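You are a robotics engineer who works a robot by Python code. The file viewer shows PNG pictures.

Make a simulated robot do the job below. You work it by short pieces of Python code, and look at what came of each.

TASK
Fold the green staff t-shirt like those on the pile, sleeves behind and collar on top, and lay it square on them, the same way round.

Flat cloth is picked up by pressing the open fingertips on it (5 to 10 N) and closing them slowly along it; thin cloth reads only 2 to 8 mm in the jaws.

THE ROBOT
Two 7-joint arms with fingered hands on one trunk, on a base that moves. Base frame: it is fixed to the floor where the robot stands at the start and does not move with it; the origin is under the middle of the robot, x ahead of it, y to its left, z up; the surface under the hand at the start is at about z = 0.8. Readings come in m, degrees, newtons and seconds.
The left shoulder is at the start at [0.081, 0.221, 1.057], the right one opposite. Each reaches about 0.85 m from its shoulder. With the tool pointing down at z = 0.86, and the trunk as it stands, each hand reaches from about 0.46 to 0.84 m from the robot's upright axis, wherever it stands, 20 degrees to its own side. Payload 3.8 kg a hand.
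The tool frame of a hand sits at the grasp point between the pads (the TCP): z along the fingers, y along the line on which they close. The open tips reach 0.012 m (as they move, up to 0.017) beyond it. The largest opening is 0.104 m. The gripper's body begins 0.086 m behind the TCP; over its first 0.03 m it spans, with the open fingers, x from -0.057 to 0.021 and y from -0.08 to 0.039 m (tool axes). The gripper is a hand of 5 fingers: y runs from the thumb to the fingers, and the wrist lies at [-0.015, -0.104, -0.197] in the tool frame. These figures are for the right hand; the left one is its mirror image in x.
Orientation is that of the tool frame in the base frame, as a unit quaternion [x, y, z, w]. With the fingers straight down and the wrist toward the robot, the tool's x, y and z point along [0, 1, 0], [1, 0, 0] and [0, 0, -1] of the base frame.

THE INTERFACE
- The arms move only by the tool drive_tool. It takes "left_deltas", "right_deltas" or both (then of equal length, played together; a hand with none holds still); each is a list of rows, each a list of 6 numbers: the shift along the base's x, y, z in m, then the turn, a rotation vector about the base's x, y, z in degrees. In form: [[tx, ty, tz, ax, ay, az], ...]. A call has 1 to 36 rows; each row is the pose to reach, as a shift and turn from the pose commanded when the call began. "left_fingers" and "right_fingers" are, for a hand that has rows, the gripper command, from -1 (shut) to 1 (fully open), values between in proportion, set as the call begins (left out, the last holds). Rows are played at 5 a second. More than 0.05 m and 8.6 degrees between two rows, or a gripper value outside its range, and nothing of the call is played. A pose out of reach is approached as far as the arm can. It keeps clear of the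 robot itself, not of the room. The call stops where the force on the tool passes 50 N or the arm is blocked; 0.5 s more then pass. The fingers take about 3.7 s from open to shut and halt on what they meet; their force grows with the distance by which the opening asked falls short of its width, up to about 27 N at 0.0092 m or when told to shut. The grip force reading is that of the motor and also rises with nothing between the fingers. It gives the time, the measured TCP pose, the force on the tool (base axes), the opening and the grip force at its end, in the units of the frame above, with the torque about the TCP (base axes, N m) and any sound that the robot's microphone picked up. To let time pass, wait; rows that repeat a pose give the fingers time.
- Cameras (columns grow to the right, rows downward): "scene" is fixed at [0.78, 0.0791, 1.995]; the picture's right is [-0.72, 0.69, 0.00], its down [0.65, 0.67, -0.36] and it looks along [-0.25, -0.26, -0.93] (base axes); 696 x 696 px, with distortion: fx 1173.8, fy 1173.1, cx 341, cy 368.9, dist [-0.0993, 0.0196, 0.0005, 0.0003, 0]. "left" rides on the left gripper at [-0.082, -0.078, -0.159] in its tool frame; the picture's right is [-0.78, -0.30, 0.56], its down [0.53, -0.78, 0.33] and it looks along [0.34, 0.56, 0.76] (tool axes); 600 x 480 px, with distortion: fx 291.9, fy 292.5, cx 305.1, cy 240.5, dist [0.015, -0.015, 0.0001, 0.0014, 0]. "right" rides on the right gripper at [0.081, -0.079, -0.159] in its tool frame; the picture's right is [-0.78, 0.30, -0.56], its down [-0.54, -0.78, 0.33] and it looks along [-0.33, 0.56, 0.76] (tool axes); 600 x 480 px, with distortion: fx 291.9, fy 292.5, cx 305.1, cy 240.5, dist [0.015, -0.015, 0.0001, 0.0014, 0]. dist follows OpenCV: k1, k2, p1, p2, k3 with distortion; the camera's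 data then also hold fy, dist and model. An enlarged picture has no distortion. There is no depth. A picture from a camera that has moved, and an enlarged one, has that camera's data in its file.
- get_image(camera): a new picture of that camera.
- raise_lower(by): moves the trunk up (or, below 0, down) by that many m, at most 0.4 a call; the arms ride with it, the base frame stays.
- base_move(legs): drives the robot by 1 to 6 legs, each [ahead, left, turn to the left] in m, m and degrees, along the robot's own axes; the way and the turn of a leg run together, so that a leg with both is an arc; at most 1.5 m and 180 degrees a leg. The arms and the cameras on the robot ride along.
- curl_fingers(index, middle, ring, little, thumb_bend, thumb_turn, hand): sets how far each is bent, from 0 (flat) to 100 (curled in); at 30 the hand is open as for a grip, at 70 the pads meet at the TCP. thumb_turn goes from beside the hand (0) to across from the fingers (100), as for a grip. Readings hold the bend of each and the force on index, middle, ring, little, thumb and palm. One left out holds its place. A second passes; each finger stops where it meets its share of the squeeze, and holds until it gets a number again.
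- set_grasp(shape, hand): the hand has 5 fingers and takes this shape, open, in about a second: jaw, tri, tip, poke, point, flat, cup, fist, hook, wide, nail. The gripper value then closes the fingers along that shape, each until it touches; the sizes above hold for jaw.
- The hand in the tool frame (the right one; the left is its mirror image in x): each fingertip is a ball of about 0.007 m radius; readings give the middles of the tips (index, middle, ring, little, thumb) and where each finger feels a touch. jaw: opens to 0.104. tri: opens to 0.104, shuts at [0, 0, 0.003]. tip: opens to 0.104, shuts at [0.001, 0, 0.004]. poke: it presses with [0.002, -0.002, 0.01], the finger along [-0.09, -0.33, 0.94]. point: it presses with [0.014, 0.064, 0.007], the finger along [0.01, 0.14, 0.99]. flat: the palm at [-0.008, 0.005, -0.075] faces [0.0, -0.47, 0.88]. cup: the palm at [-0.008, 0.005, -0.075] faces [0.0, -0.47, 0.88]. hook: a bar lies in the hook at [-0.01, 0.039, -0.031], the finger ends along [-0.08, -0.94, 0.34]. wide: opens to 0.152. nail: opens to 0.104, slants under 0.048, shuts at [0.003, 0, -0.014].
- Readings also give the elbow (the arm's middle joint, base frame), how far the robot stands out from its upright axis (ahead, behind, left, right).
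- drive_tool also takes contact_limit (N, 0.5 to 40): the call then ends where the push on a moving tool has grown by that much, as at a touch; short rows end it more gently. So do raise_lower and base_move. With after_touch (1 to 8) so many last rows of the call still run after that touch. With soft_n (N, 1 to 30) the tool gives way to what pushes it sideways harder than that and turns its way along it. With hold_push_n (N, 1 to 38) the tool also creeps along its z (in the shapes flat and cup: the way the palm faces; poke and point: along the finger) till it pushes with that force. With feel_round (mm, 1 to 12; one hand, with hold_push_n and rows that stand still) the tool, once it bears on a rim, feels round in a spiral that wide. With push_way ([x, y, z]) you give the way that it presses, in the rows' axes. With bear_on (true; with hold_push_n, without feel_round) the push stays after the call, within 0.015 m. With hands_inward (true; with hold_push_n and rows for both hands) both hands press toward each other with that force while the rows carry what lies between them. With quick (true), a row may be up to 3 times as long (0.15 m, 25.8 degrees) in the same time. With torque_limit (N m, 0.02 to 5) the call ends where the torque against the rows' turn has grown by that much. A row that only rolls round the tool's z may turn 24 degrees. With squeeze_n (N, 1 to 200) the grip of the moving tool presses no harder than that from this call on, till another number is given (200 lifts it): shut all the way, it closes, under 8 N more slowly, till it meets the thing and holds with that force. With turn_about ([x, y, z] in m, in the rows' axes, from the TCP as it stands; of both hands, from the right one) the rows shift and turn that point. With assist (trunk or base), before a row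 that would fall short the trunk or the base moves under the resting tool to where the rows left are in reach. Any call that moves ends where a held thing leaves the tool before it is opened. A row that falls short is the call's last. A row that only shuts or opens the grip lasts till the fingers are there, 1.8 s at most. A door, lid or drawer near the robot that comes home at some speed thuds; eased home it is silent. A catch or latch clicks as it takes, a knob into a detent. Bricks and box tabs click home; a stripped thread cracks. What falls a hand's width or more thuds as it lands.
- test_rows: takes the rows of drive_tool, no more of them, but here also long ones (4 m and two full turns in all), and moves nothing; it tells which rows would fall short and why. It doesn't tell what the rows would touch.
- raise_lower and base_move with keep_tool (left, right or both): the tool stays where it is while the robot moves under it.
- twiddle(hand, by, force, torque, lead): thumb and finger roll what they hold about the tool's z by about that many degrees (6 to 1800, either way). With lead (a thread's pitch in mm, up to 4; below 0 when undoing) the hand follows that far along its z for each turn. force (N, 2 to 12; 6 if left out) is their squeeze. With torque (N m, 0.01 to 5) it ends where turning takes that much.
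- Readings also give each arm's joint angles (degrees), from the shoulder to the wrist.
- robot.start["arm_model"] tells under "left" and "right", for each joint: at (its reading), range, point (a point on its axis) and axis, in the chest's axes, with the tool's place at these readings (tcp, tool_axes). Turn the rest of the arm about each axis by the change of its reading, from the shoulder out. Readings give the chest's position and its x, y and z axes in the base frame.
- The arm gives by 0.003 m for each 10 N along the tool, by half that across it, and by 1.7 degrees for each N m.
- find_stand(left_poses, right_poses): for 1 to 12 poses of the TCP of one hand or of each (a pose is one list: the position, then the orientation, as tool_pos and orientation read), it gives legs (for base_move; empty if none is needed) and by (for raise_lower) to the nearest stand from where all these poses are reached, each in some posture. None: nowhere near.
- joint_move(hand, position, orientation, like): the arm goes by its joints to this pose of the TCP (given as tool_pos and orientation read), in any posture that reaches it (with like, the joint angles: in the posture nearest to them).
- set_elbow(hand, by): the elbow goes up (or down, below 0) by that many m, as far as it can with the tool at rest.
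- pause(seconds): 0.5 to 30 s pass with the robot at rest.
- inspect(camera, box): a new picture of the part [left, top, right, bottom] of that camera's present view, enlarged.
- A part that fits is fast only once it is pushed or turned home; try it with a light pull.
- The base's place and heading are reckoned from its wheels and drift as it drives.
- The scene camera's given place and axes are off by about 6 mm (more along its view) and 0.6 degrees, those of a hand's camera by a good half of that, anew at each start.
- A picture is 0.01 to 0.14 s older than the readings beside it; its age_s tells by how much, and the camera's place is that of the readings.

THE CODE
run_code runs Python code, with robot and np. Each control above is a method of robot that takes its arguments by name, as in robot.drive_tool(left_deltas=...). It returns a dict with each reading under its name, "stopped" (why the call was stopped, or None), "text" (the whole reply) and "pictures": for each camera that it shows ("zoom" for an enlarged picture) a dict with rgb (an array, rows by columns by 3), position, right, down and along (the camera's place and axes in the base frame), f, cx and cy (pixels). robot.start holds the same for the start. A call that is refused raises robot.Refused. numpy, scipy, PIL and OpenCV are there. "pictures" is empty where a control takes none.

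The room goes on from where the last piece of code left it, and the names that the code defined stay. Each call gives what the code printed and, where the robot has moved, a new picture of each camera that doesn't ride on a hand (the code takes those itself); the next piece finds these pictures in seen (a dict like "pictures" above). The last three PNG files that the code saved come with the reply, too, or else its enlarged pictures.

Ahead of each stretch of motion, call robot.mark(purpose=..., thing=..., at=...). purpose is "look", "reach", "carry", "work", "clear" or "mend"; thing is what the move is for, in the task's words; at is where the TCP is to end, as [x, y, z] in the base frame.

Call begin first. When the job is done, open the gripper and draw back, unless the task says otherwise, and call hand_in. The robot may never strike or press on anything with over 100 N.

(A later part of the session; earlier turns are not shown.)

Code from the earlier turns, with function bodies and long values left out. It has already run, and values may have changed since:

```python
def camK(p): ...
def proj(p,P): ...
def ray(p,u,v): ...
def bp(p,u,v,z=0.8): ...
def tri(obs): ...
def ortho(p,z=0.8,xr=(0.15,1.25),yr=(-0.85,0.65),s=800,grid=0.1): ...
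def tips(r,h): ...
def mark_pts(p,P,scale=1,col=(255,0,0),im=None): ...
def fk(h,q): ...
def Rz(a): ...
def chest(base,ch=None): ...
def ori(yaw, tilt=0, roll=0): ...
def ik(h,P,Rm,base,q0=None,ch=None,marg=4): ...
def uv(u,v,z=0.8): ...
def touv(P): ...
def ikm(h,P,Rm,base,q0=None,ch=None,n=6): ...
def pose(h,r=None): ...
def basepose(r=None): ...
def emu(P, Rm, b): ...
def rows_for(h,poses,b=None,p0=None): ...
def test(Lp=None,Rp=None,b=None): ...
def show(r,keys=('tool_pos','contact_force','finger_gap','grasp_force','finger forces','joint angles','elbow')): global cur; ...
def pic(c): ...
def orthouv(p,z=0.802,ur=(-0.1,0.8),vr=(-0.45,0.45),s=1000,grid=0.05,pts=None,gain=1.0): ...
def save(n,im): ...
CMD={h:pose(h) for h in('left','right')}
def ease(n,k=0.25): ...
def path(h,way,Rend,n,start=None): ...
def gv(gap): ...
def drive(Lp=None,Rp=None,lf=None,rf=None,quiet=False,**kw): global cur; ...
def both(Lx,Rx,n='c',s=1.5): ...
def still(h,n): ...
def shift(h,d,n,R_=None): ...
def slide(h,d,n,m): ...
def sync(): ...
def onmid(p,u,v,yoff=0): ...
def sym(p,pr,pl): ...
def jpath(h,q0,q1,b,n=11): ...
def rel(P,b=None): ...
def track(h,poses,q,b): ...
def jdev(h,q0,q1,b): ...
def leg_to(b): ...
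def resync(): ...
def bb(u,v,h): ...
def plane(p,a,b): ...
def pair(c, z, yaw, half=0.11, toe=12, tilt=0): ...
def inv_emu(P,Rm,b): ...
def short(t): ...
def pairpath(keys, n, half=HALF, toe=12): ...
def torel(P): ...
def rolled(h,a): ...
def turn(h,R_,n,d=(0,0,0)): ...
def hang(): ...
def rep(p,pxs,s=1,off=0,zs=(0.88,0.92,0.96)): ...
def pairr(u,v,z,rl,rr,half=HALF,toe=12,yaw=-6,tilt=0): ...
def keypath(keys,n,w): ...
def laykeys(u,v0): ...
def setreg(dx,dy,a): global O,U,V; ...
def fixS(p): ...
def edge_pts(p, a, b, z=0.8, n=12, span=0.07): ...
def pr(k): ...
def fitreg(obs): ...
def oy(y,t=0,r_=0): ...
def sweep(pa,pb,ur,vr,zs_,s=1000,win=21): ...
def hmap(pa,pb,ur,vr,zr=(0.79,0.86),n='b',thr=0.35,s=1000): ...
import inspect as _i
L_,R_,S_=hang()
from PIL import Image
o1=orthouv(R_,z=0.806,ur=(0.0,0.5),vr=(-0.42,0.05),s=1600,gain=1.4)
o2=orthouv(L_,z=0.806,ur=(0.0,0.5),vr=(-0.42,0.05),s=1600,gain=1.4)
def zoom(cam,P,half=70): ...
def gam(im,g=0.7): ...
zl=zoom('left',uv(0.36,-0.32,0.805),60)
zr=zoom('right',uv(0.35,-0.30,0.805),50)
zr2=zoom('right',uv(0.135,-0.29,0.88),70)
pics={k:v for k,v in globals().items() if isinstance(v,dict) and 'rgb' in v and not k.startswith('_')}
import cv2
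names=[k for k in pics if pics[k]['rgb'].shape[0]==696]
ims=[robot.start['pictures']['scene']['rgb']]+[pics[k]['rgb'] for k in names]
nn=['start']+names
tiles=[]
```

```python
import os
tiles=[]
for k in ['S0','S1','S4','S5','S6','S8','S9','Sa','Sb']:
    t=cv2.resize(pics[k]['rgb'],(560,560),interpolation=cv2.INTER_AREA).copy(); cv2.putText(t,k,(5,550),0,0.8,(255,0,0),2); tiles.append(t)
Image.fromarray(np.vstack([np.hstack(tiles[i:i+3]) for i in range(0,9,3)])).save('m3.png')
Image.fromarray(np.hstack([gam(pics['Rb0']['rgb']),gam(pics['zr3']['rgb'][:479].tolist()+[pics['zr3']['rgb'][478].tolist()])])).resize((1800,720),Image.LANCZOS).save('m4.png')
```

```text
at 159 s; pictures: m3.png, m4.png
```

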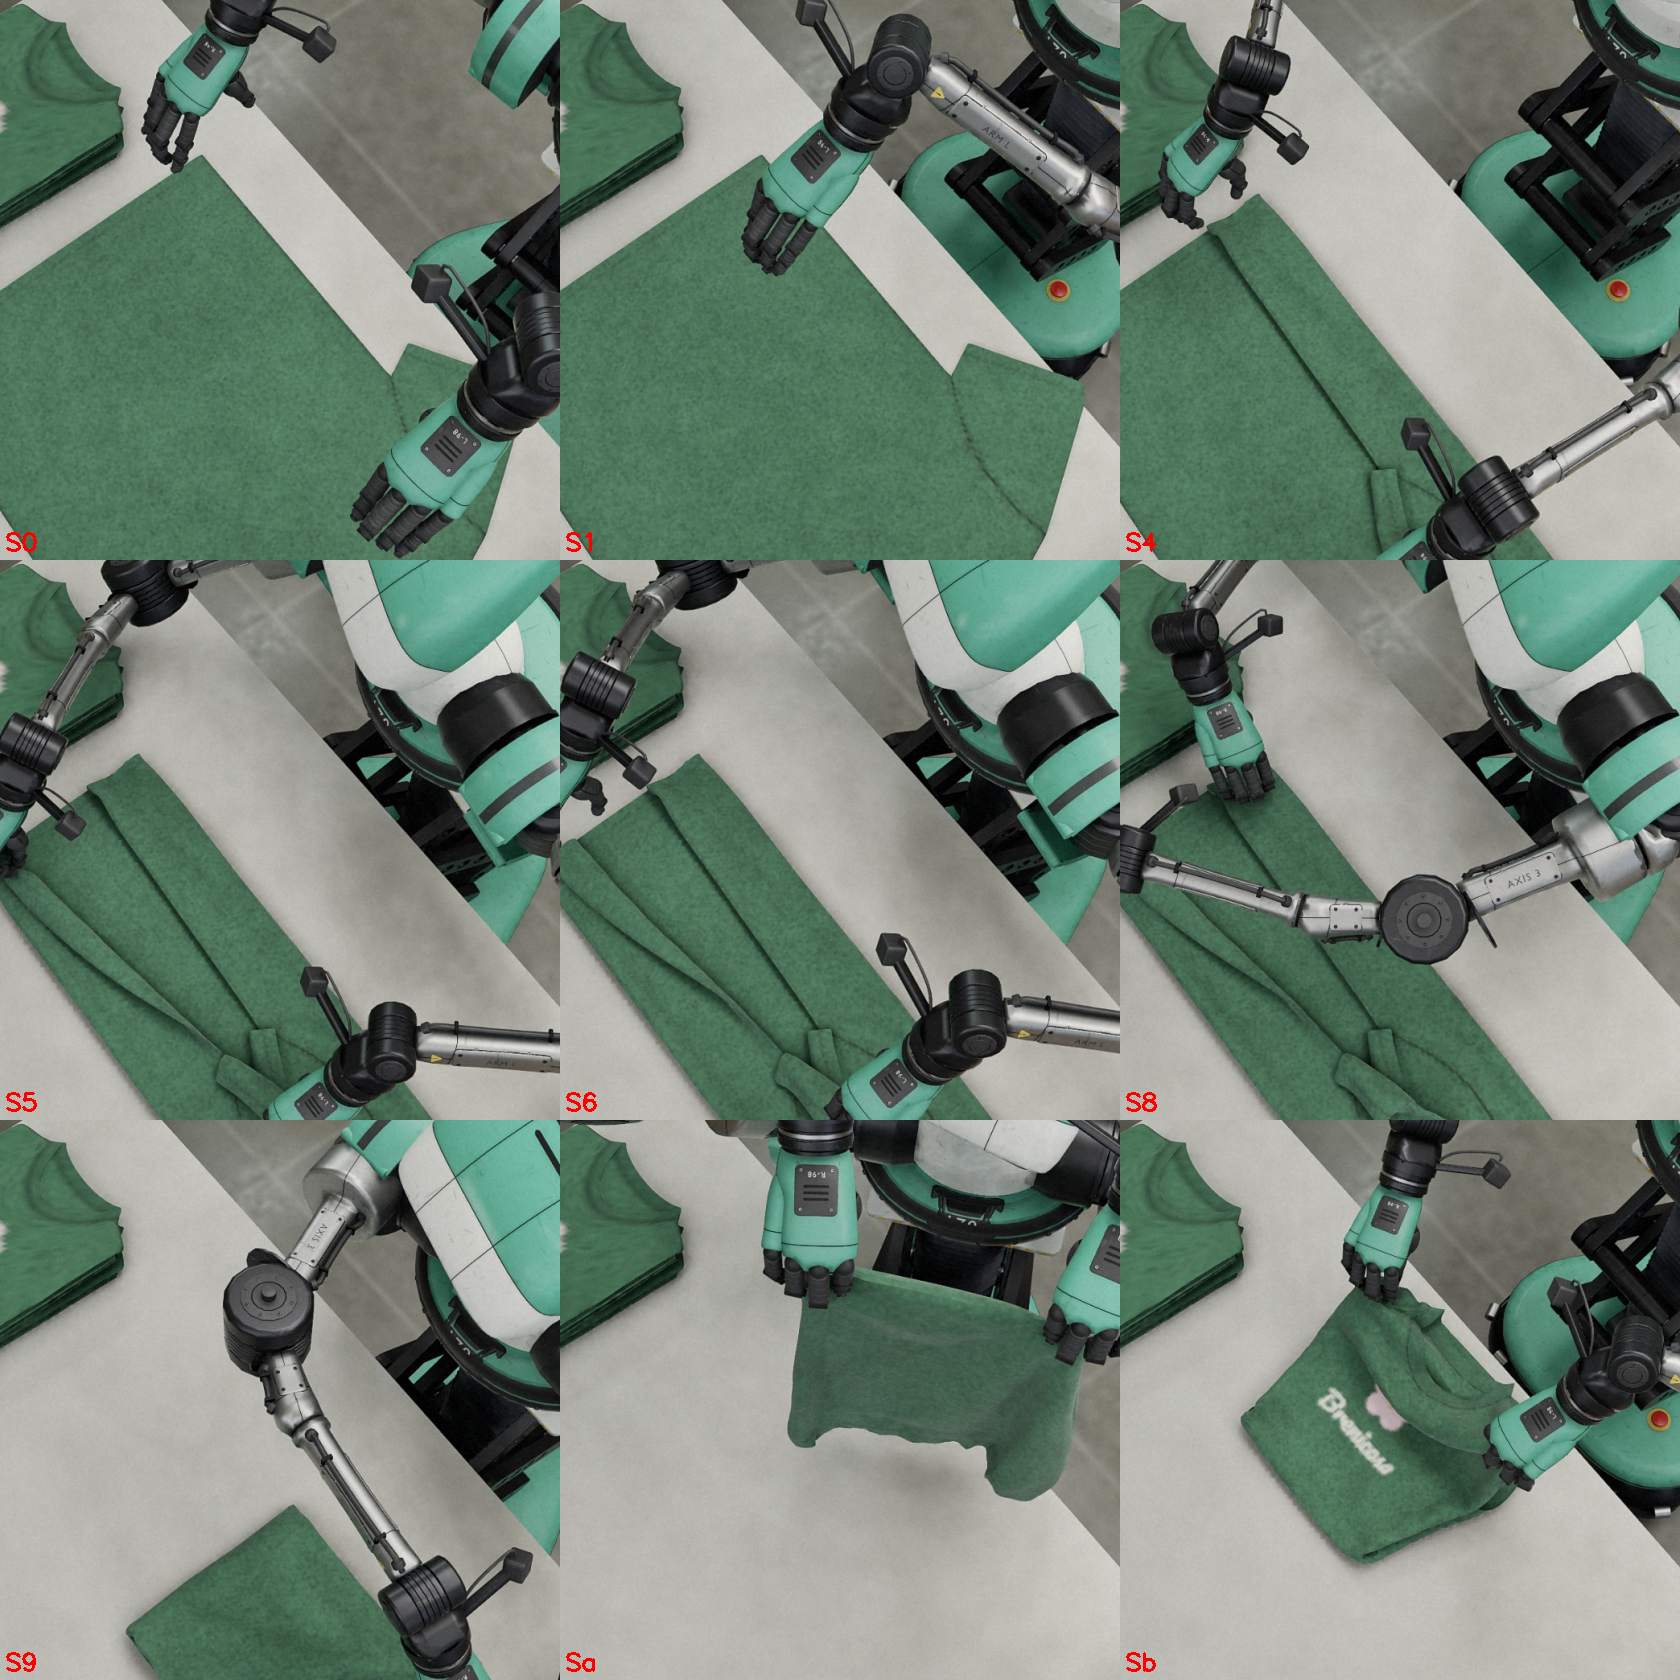

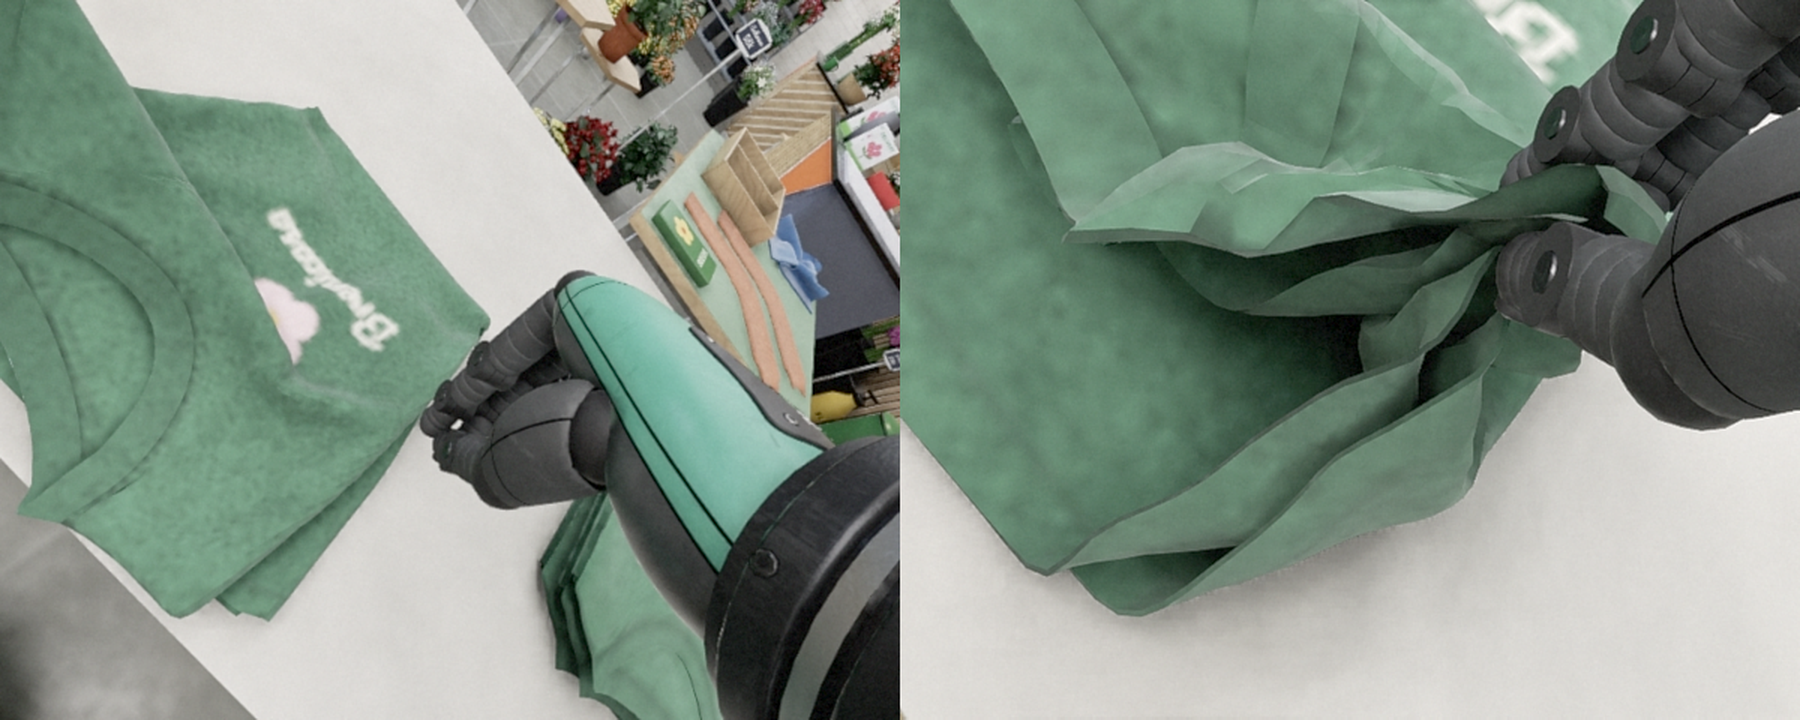

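```python
def zdir(R): 
    z=R[:,2]; a=np.array(touv(uv(0,0)+z))-np.array(touv(uv(0,0))); return np.round([a[0],a[1],z[2]],2)
print(zdir(oy(-5,0,25)),zdir(oy(-5,20,0)))
import types
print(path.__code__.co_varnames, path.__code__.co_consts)
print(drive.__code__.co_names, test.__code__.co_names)
sg=1 if zdir(oy(-5,0,25))[0]>0 else -1
print(sg)
Lp=path('left',[uv(0.35,-0.29,0.895),uv(0.275,-0.32,0.836)],oy(-18,0,-sg*8),12)
Rp=path('right',[uv(0.095,-0.275,0.915),uv(0.055,-0.28,0.89)],oy(15,5,sg*25),12)
print(test(Lp,Rp))
print([round(np.linalg.norm(a[0]-b[0]),3) for a,b in zip(Lp,Rp)])
```

```text
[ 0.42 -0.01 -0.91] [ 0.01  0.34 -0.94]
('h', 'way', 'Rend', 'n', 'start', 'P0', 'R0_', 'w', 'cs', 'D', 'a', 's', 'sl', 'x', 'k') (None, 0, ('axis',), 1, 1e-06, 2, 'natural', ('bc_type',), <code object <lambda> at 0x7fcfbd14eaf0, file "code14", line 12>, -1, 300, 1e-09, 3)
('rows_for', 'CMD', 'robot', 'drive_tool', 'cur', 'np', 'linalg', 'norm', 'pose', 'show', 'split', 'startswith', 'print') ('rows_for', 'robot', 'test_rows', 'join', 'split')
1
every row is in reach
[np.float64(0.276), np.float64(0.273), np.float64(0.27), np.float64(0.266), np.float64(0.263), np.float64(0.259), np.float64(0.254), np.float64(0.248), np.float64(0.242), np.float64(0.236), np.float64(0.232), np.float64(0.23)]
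at 159 s; pictures: scene
```

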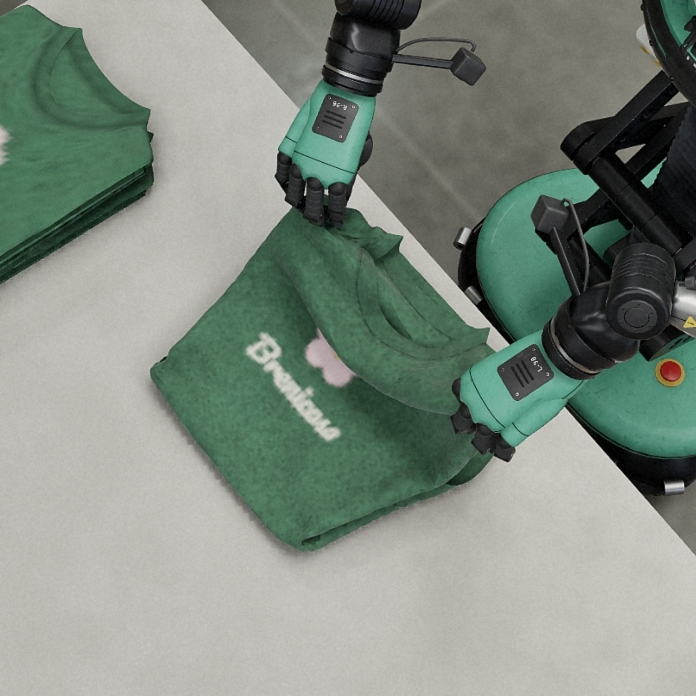

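```python
Lp=path('left',[uv(0.355,-0.283,0.895),uv(0.283,-0.306,0.836)],oy(-18,0,-8),10)
Rp=path('right',[uv(0.095,-0.275,0.915),uv(0.055,-0.28,0.89)],oy(15,5,25),10)
robot.mark(purpose='mend',thing='green staff t-shirt',at=[float(x) for x in Lp[-1][0]])
r=drive(Lp,Rp)
L_,R_,S_=hang()
```

```text
t 161.1 stopped None base [-0.1265, -0.1705, -6.7] chest [-0.0829, -0.1769, 1.0671]
left {'tool_pos': [0.3722, -0.1961, 0.8352], 'contact_force': [0.2, 0.1, 0.1], 'finger_gap': 0.0, 'grasp_force': 26.7, 'finger forces': [0.1, 0.1, 0.1, 0.0, 0.0, 0.0], 'joint angles': [109.7, 45.4, -100.6, 123.9, 54.3, -64.1, 81.1], 'elbow': [0.2269, 0.197, 1.0732]}
   uv [ 0.284 -0.307]
right {'tool_pos': [0.3791, -0.4267, 0.8897], 'contact_force': [0.2, -0.3, -0.4], 'finger_gap': 0.0, 'grasp_force': 27.2, 'finger forces': [0.0, 0.0, 0.0, 0.0, 0.0, 0.0], 'joint angles': [106.4, 76.9, -93.1, 113.1, 105.0, -42.3, 13.9], 'elbow': [-0.0099, -0.688, 1.0589]}
   uv [ 0.054 -0.28 ]
  NOTE ["left joints allow a turn about the tool's z of: [220.0, -110.0]", "right joints allow a turn about the tool's z of: [180.0, -170.0]"]
at 161 s; pictures: scene, c.png
```

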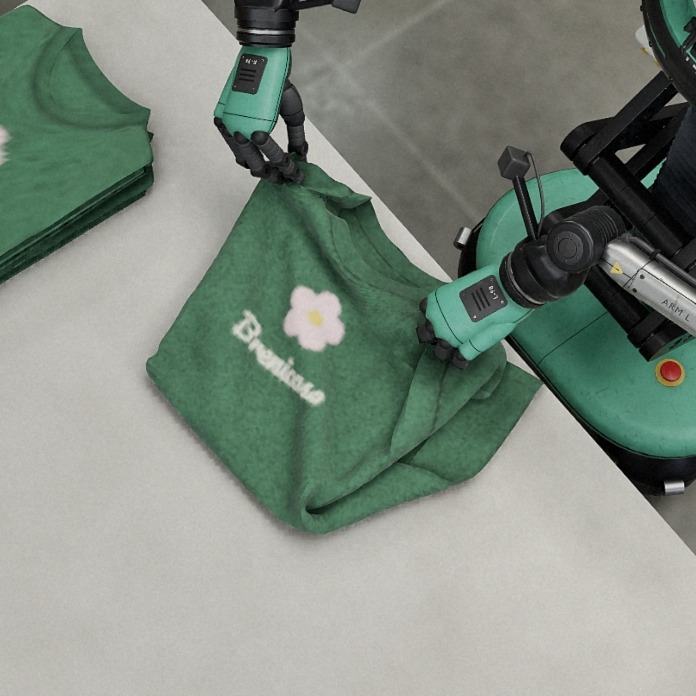

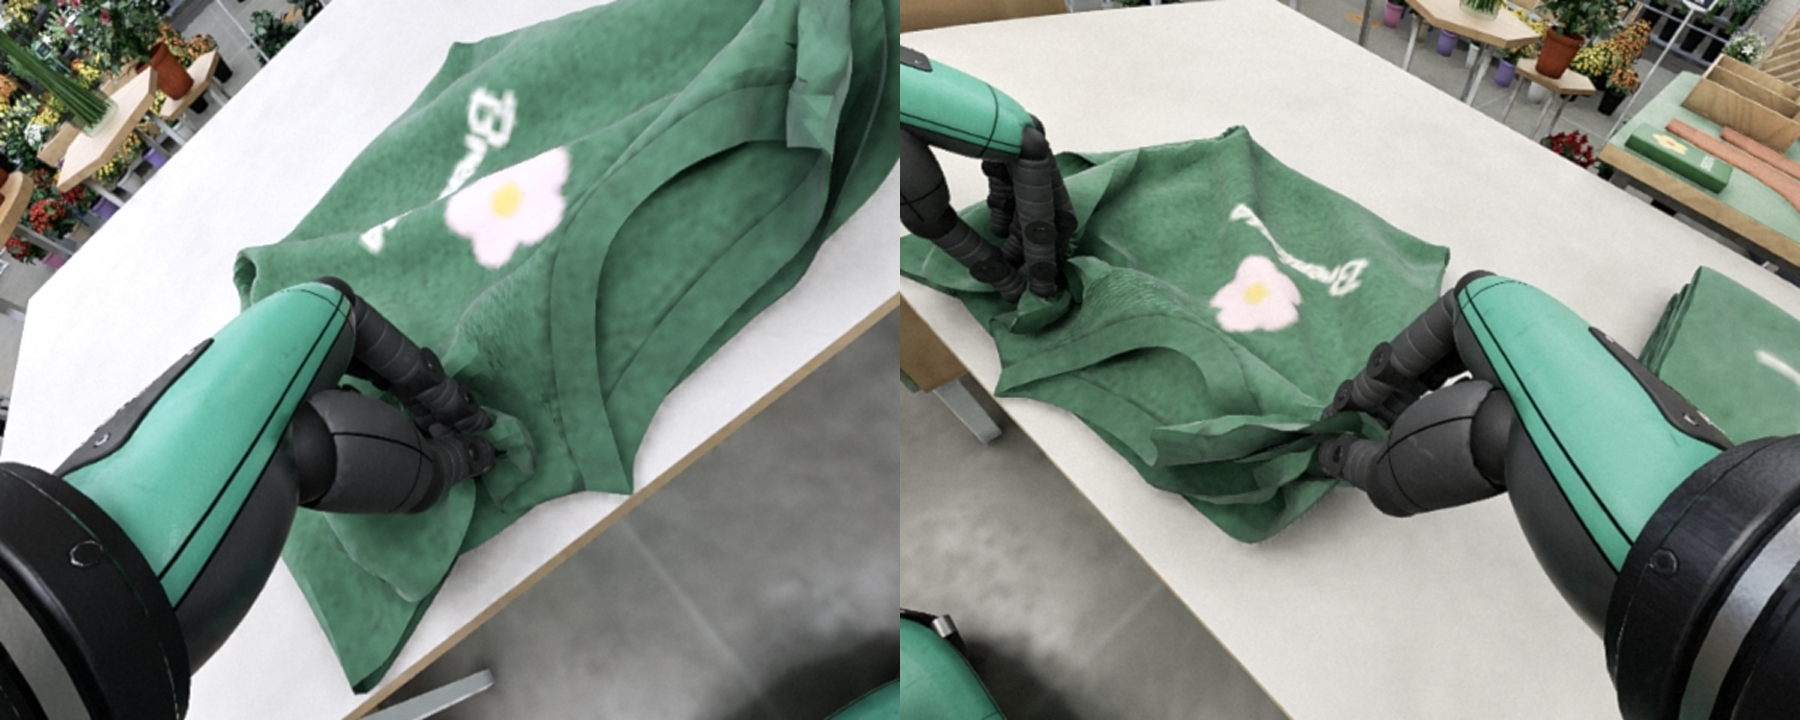

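```python
zr2=zoom('right',uv(0.10,-0.30,0.85),85)
Image.fromarray(gam(zr2['rgb'],0.6)).resize((1200,958),Image.LANCZOS).save('z2.png')
o1=orthouv(R_,z=0.808,ur=(-0.05,0.5),vr=(-0.42,0.05),s=1600,gain=1.3)
o3=orthouv(S_,z=0.808,ur=(-0.05,0.5),vr=(-0.42,0.05),s=1600,gain=1.3)
save('o',np.hstack([o3,o1]))
for (yl,tl,rl) in [(-30,10,0),(-40,15,0),(-40,15,-8),(-25,10,-8)]:
  for (yr,rr) in [(15,25),(25,30)]:
    Lp=path('left',[uv(0.32,-0.27,0.895),uv(0.35,-0.215,0.89),uv(0.35,-0.23,0.845),uv(0.31,-0.31,0.835),uv(0.21,-0.33,0.815)],oy(yl,tl,rl),20)
    Rp=path('right',[uv(0.065,-0.27,0.88)],oy(yr,5,rr),20)
    print((yl,tl,rl),(yr,rr),str(test(Lp,Rp))[:200])
```

```text
(-30, 10, 0) (15, 25) every row is in reach
(-30, 10, 0) (25, 30) every row is in reach
(-40, 15, 0) (15, 25) every row is in reach
(-40, 15, 0) (25, 30) every row is in reach
(-40, 15, -8) (15, 25) every row is in reach
(-40, 15, -8) (25, 30) every row is in reach
(-25, 10, -8) (15, 25) every row is in reach
(-25, 10, -8) (25, 30) every row is in reach
at 162 s; pictures: scene, z2.png, o.png
```

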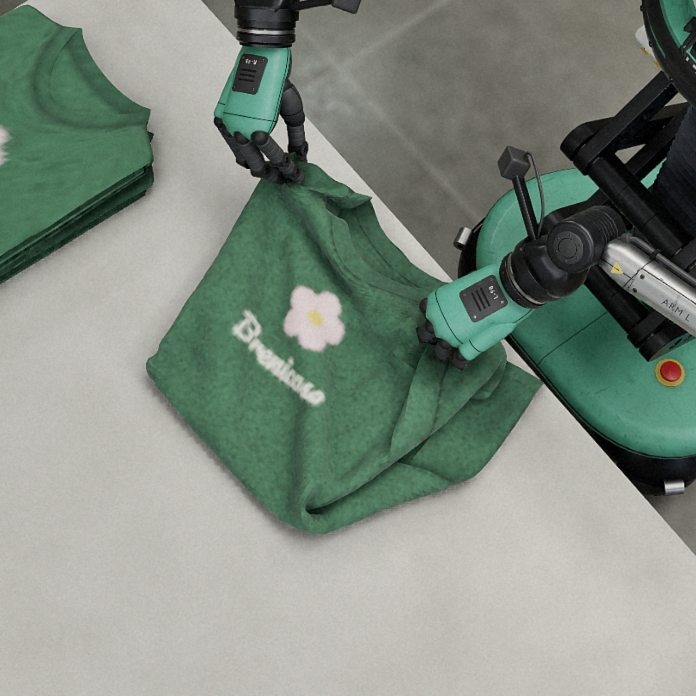

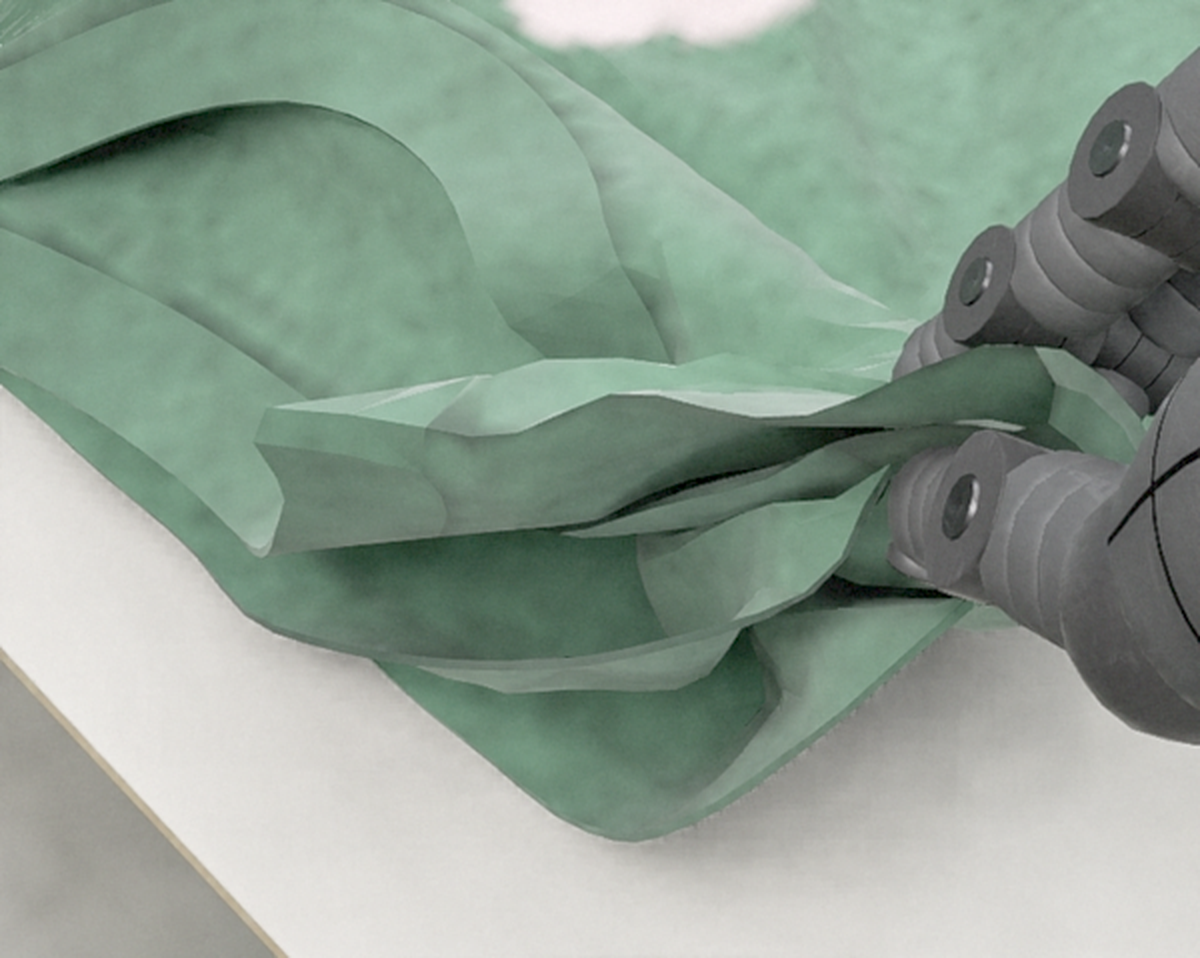

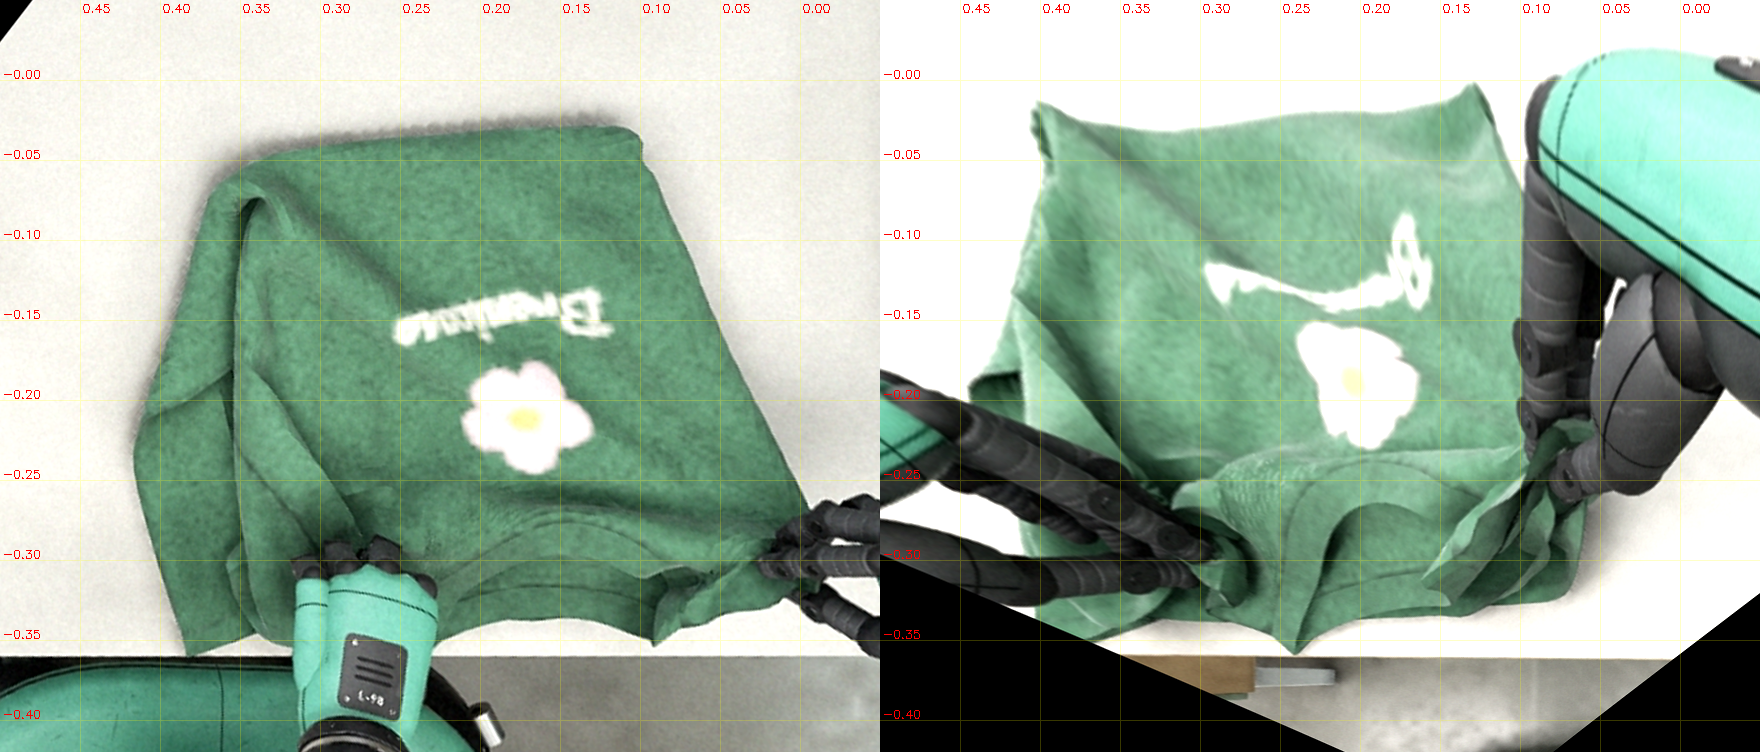

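```python
Lp=path('left',[uv(0.325,-0.25,0.90),uv(0.345,-0.18,0.92),uv(0.28,-0.165,0.925),uv(0.225,-0.20,0.90)],oy(-25,10,-8),16)
Rp=path('right',[uv(0.062,-0.272,0.882)],oy(20,5,28),16)
print(test(Lp,Rp)); print(max(np.linalg.norm(a[0]-b[0]) for a,b in zip(Lp,Rp)))
t=str(test(Lp,Rp))
if t.startswith('every'):
    robot.mark(purpose='mend',thing='green staff t-shirt',at=[float(x) for x in Lp[-1][0]])
    r=drive(Lp,Rp)
    L_,R_,S_=hang()
```

```text
every row is in reach
0.30232583781355493
t 165.2 stopped None base [-0.1265, -0.1705, -6.7] chest [-0.0827, -0.177, 1.0666]
left {'tool_pos': [0.4727, -0.263, 0.8991], 'contact_force': [-0.2, 0.3, -0.3], 'finger_gap': 0.0, 'grasp_force': 27.3, 'finger forces': [0.0, 0.0, 0.1, 0.1, 0.0, 0.0], 'joint angles': [112.4, 33.2, -96.7, 102.3, 58.0, -54.0, 67.2], 'elbow': [0.254, 0.1422, 1.089]}
   uv [ 0.226 -0.201]
right {'tool_pos': [0.3873, -0.4204, 0.883], 'contact_force': [0.0, -0.7, -0.2], 'finger_gap': 0.0, 'grasp_force': 27.1, 'finger forces': [0.0, 0.0, 0.0, 0.1, 0.0, 0.0], 'joint angles': [103.4, 73.1, -91.4, 106.7, 115.3, -44.2, 2.3], 'elbow': [0.009, -0.6829, 1.0539]}
   uv [ 0.061 -0.272]
  NOTE ["left joints allow a turn about the tool's z of: [130.0, -140.0]", "right joints allow a turn about the tool's z of: [190.0, -150.0]"]
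at 165 s; pictures: scene, c.png
```

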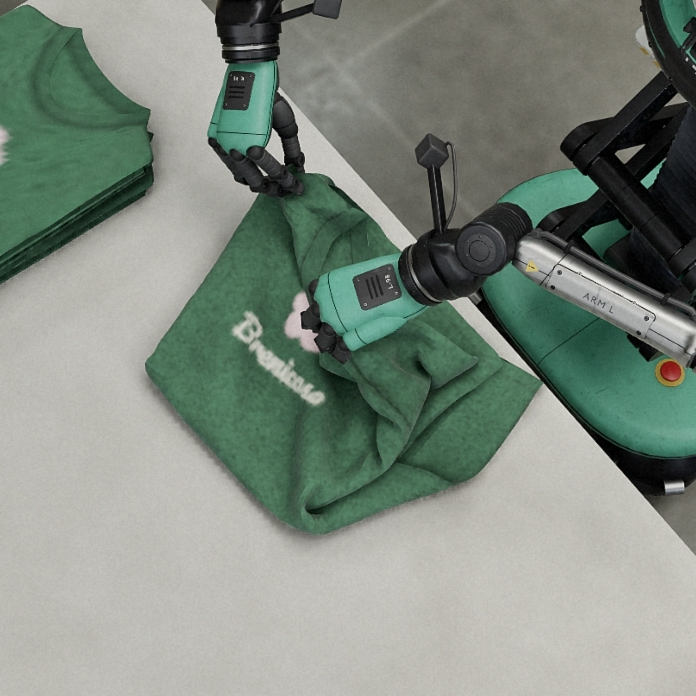

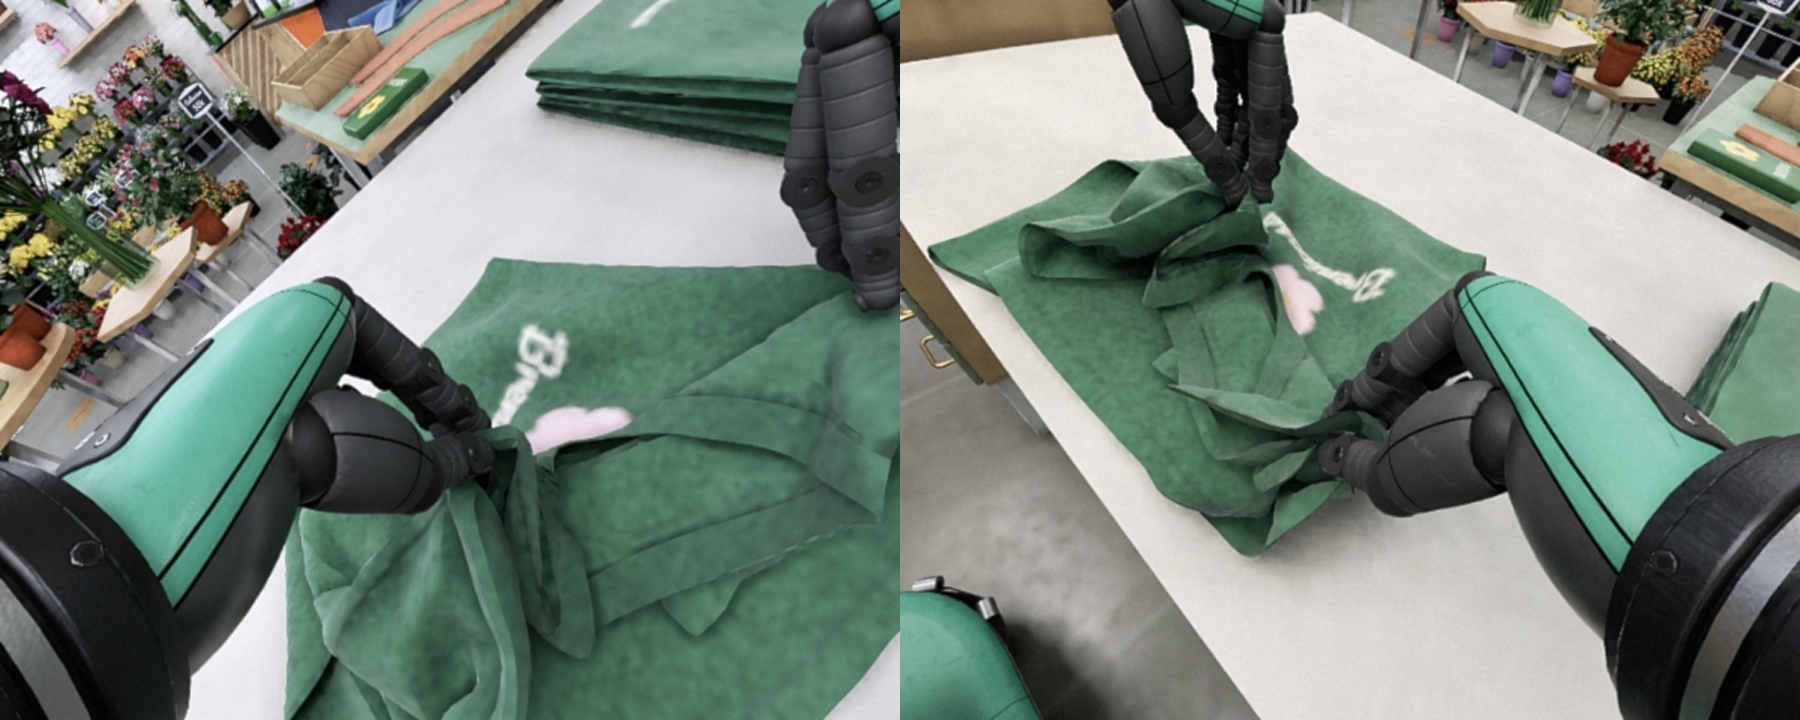

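```python
o1=orthouv(R_,z=0.808,ur=(-0.05,0.5),vr=(-0.42,0.05),s=1600,gain=1.3)
o3=orthouv(L_,z=0.808,ur=(-0.05,0.5),vr=(-0.42,0.05),s=1600,gain=1.3)
save('o',np.hstack([o3,o1]))
Lp=path('left',[uv(0.225,-0.26,0.865),uv(0.218,-0.314,0.828)],oy(-25,10,-4),7)
print(test(Lp,None))
robot.mark(purpose='mend',thing='green staff t-shirt',at=[float(x) for x in uv(0.218,-0.314,0.812)])
r=drive(Lp,None)
L_,R_,S_=hang()
```

```text
every row is in reach
t 167.0 stopped None base [-0.1265, -0.1705, -6.7] chest [-0.0825, -0.177, 1.066]
left {'tool_pos': [0.3583, -0.2602, 0.828], 'contact_force': [0.5, 0.2, 0.3], 'finger_gap': 0.0, 'grasp_force': 26.7, 'finger forces': [0.1, 0.0, 0.0, 0.1, 0.1, 0.0], 'joint angles': [108.2, 33.9, -103.1, 124.2, 38.3, -67.0, 88.8], 'elbow': [0.255, 0.1449, 1.0658]}
   uv [ 0.218 -0.315]
right {'tool_pos': [0.3875, -0.4205, 0.8826], 'contact_force': [-0.2, -0.6, -0.3], 'finger_gap': 0.0, 'grasp_force': 27.1, 'finger forces': [0.0, 0.1, 0.0, 0.1, 0.0, 0.0], 'joint angles': [106.0, 73.0, -94.2, 106.7, 116.2, -43.6, 2.0], 'elbow': [0.01, -0.6827, 1.0571]}
   uv [ 0.061 -0.272]
  NOTE ["left joints allow a turn about the tool's z of: [50.0, -100.0]"]
at 167 s; pictures: scene, o.png, c.png
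```

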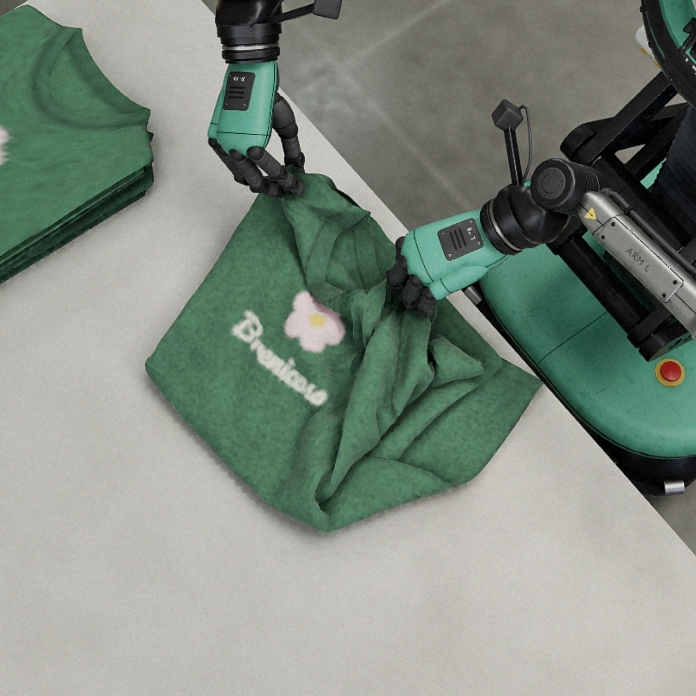

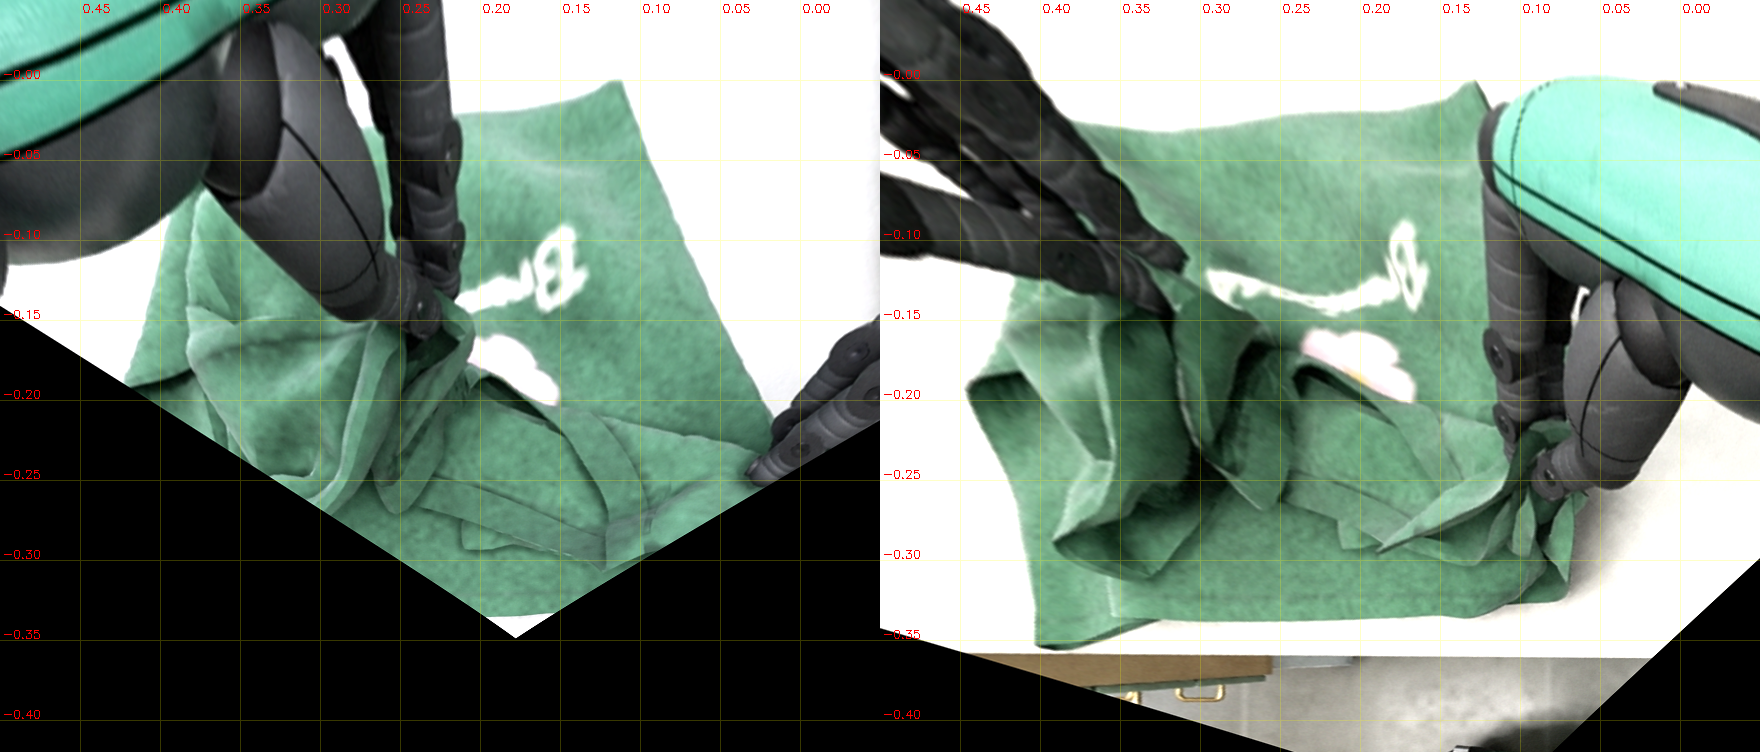

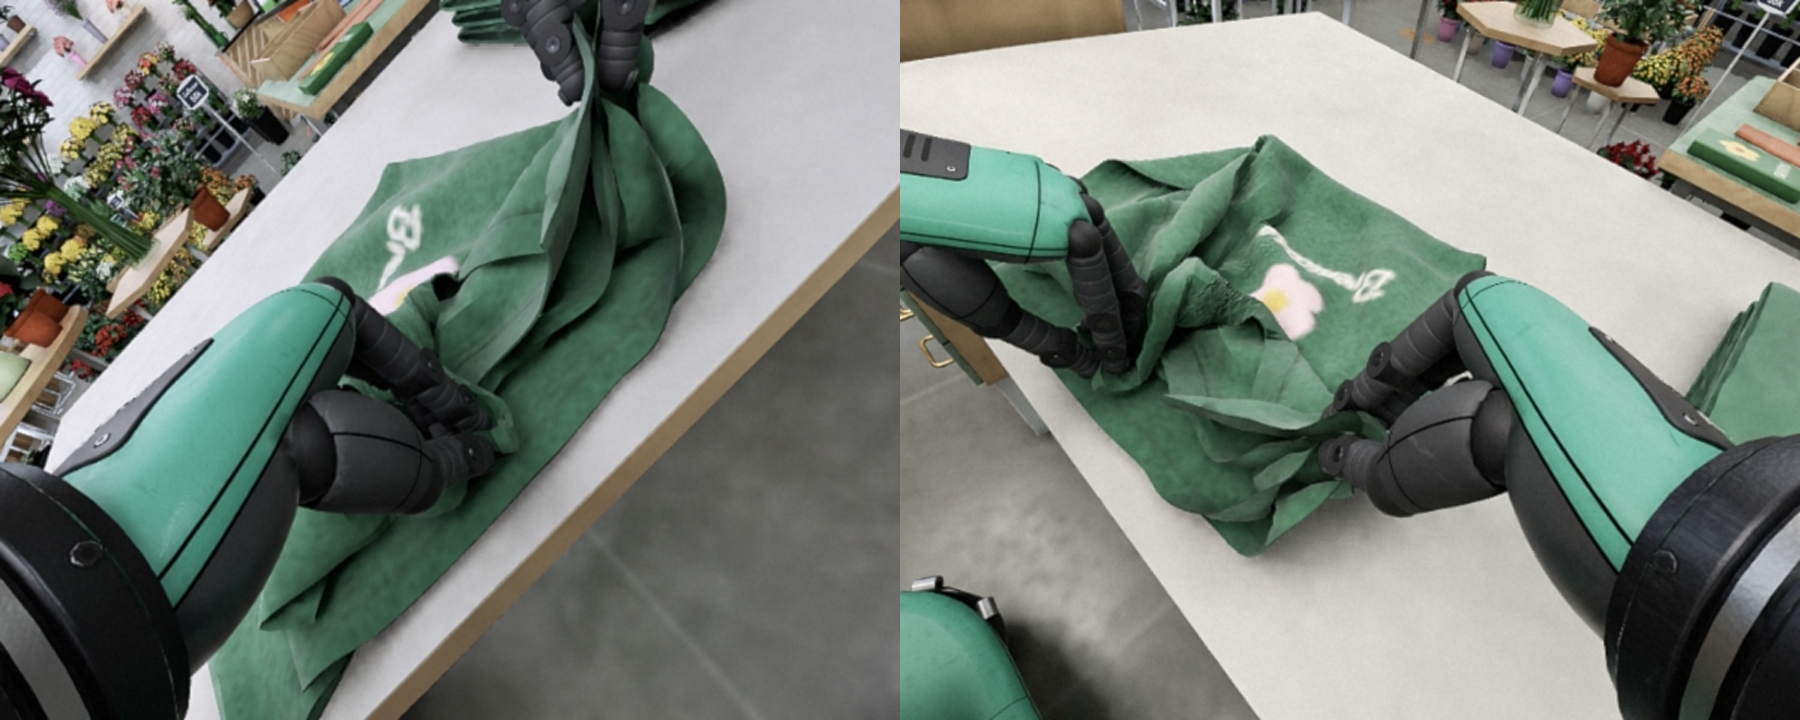

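```python
robot.mark(purpose='mend',thing='hem of the green staff t-shirt',at=[float(x) for x in uv(0.218,-0.314,0.814)])
r=drive(still('left',5),None,hold_push_n=10,bear_on=True,push_way=[0,0,-1])
zl=zoom('left',uv(0.075,-0.285,0.86),75)
Image.fromarray(gam(zl['rgb'],0.6)).resize((1200,958),Image.LANCZOS).save('z2.png')
print(CMD['left'][0])
```

```text
t 168.6 stopped None base [-0.1265, -0.1705, -6.7] chest [-0.083, -0.1768, 1.0661]
left {'tool_pos': [0.3587, -0.2597, 0.8173], 'contact_force': [0.6, 0.0, 5.8], 'finger_gap': 0.0, 'grasp_force': 26.5, 'finger forces': [0.0, 0.0, 0.0, 0.1, 0.0, 0.0], 'joint angles': [106.7, 33.8, -103.8, 123.8, 36.1, -66.5, 89.3], 'elbow': [0.2549, 0.145, 1.0592]}
   uv [ 0.219 -0.315]
right {'tool_pos': [0.3872, -0.4203, 0.8827], 'contact_force': [0.0, -0.5, -0.3], 'finger_gap': 0.0, 'grasp_force': 27.1, 'finger forces': [0.0, 0.0, 0.1, 0.1, 0.1, 0.0], 'joint angles': [106.0, 73.0, -94.2, 106.7, 116.2, -43.6, 1.9], 'elbow': [0.01, -0.6827, 1.0571]}
   uv [ 0.062 -0.272]
  NOTE ["left joints allow a turn about the tool's z of: [50.0, -100.0]"]
[ 0.3587 -0.2597  0.8173]
at 169 s; pictures: scene, z2.png
```

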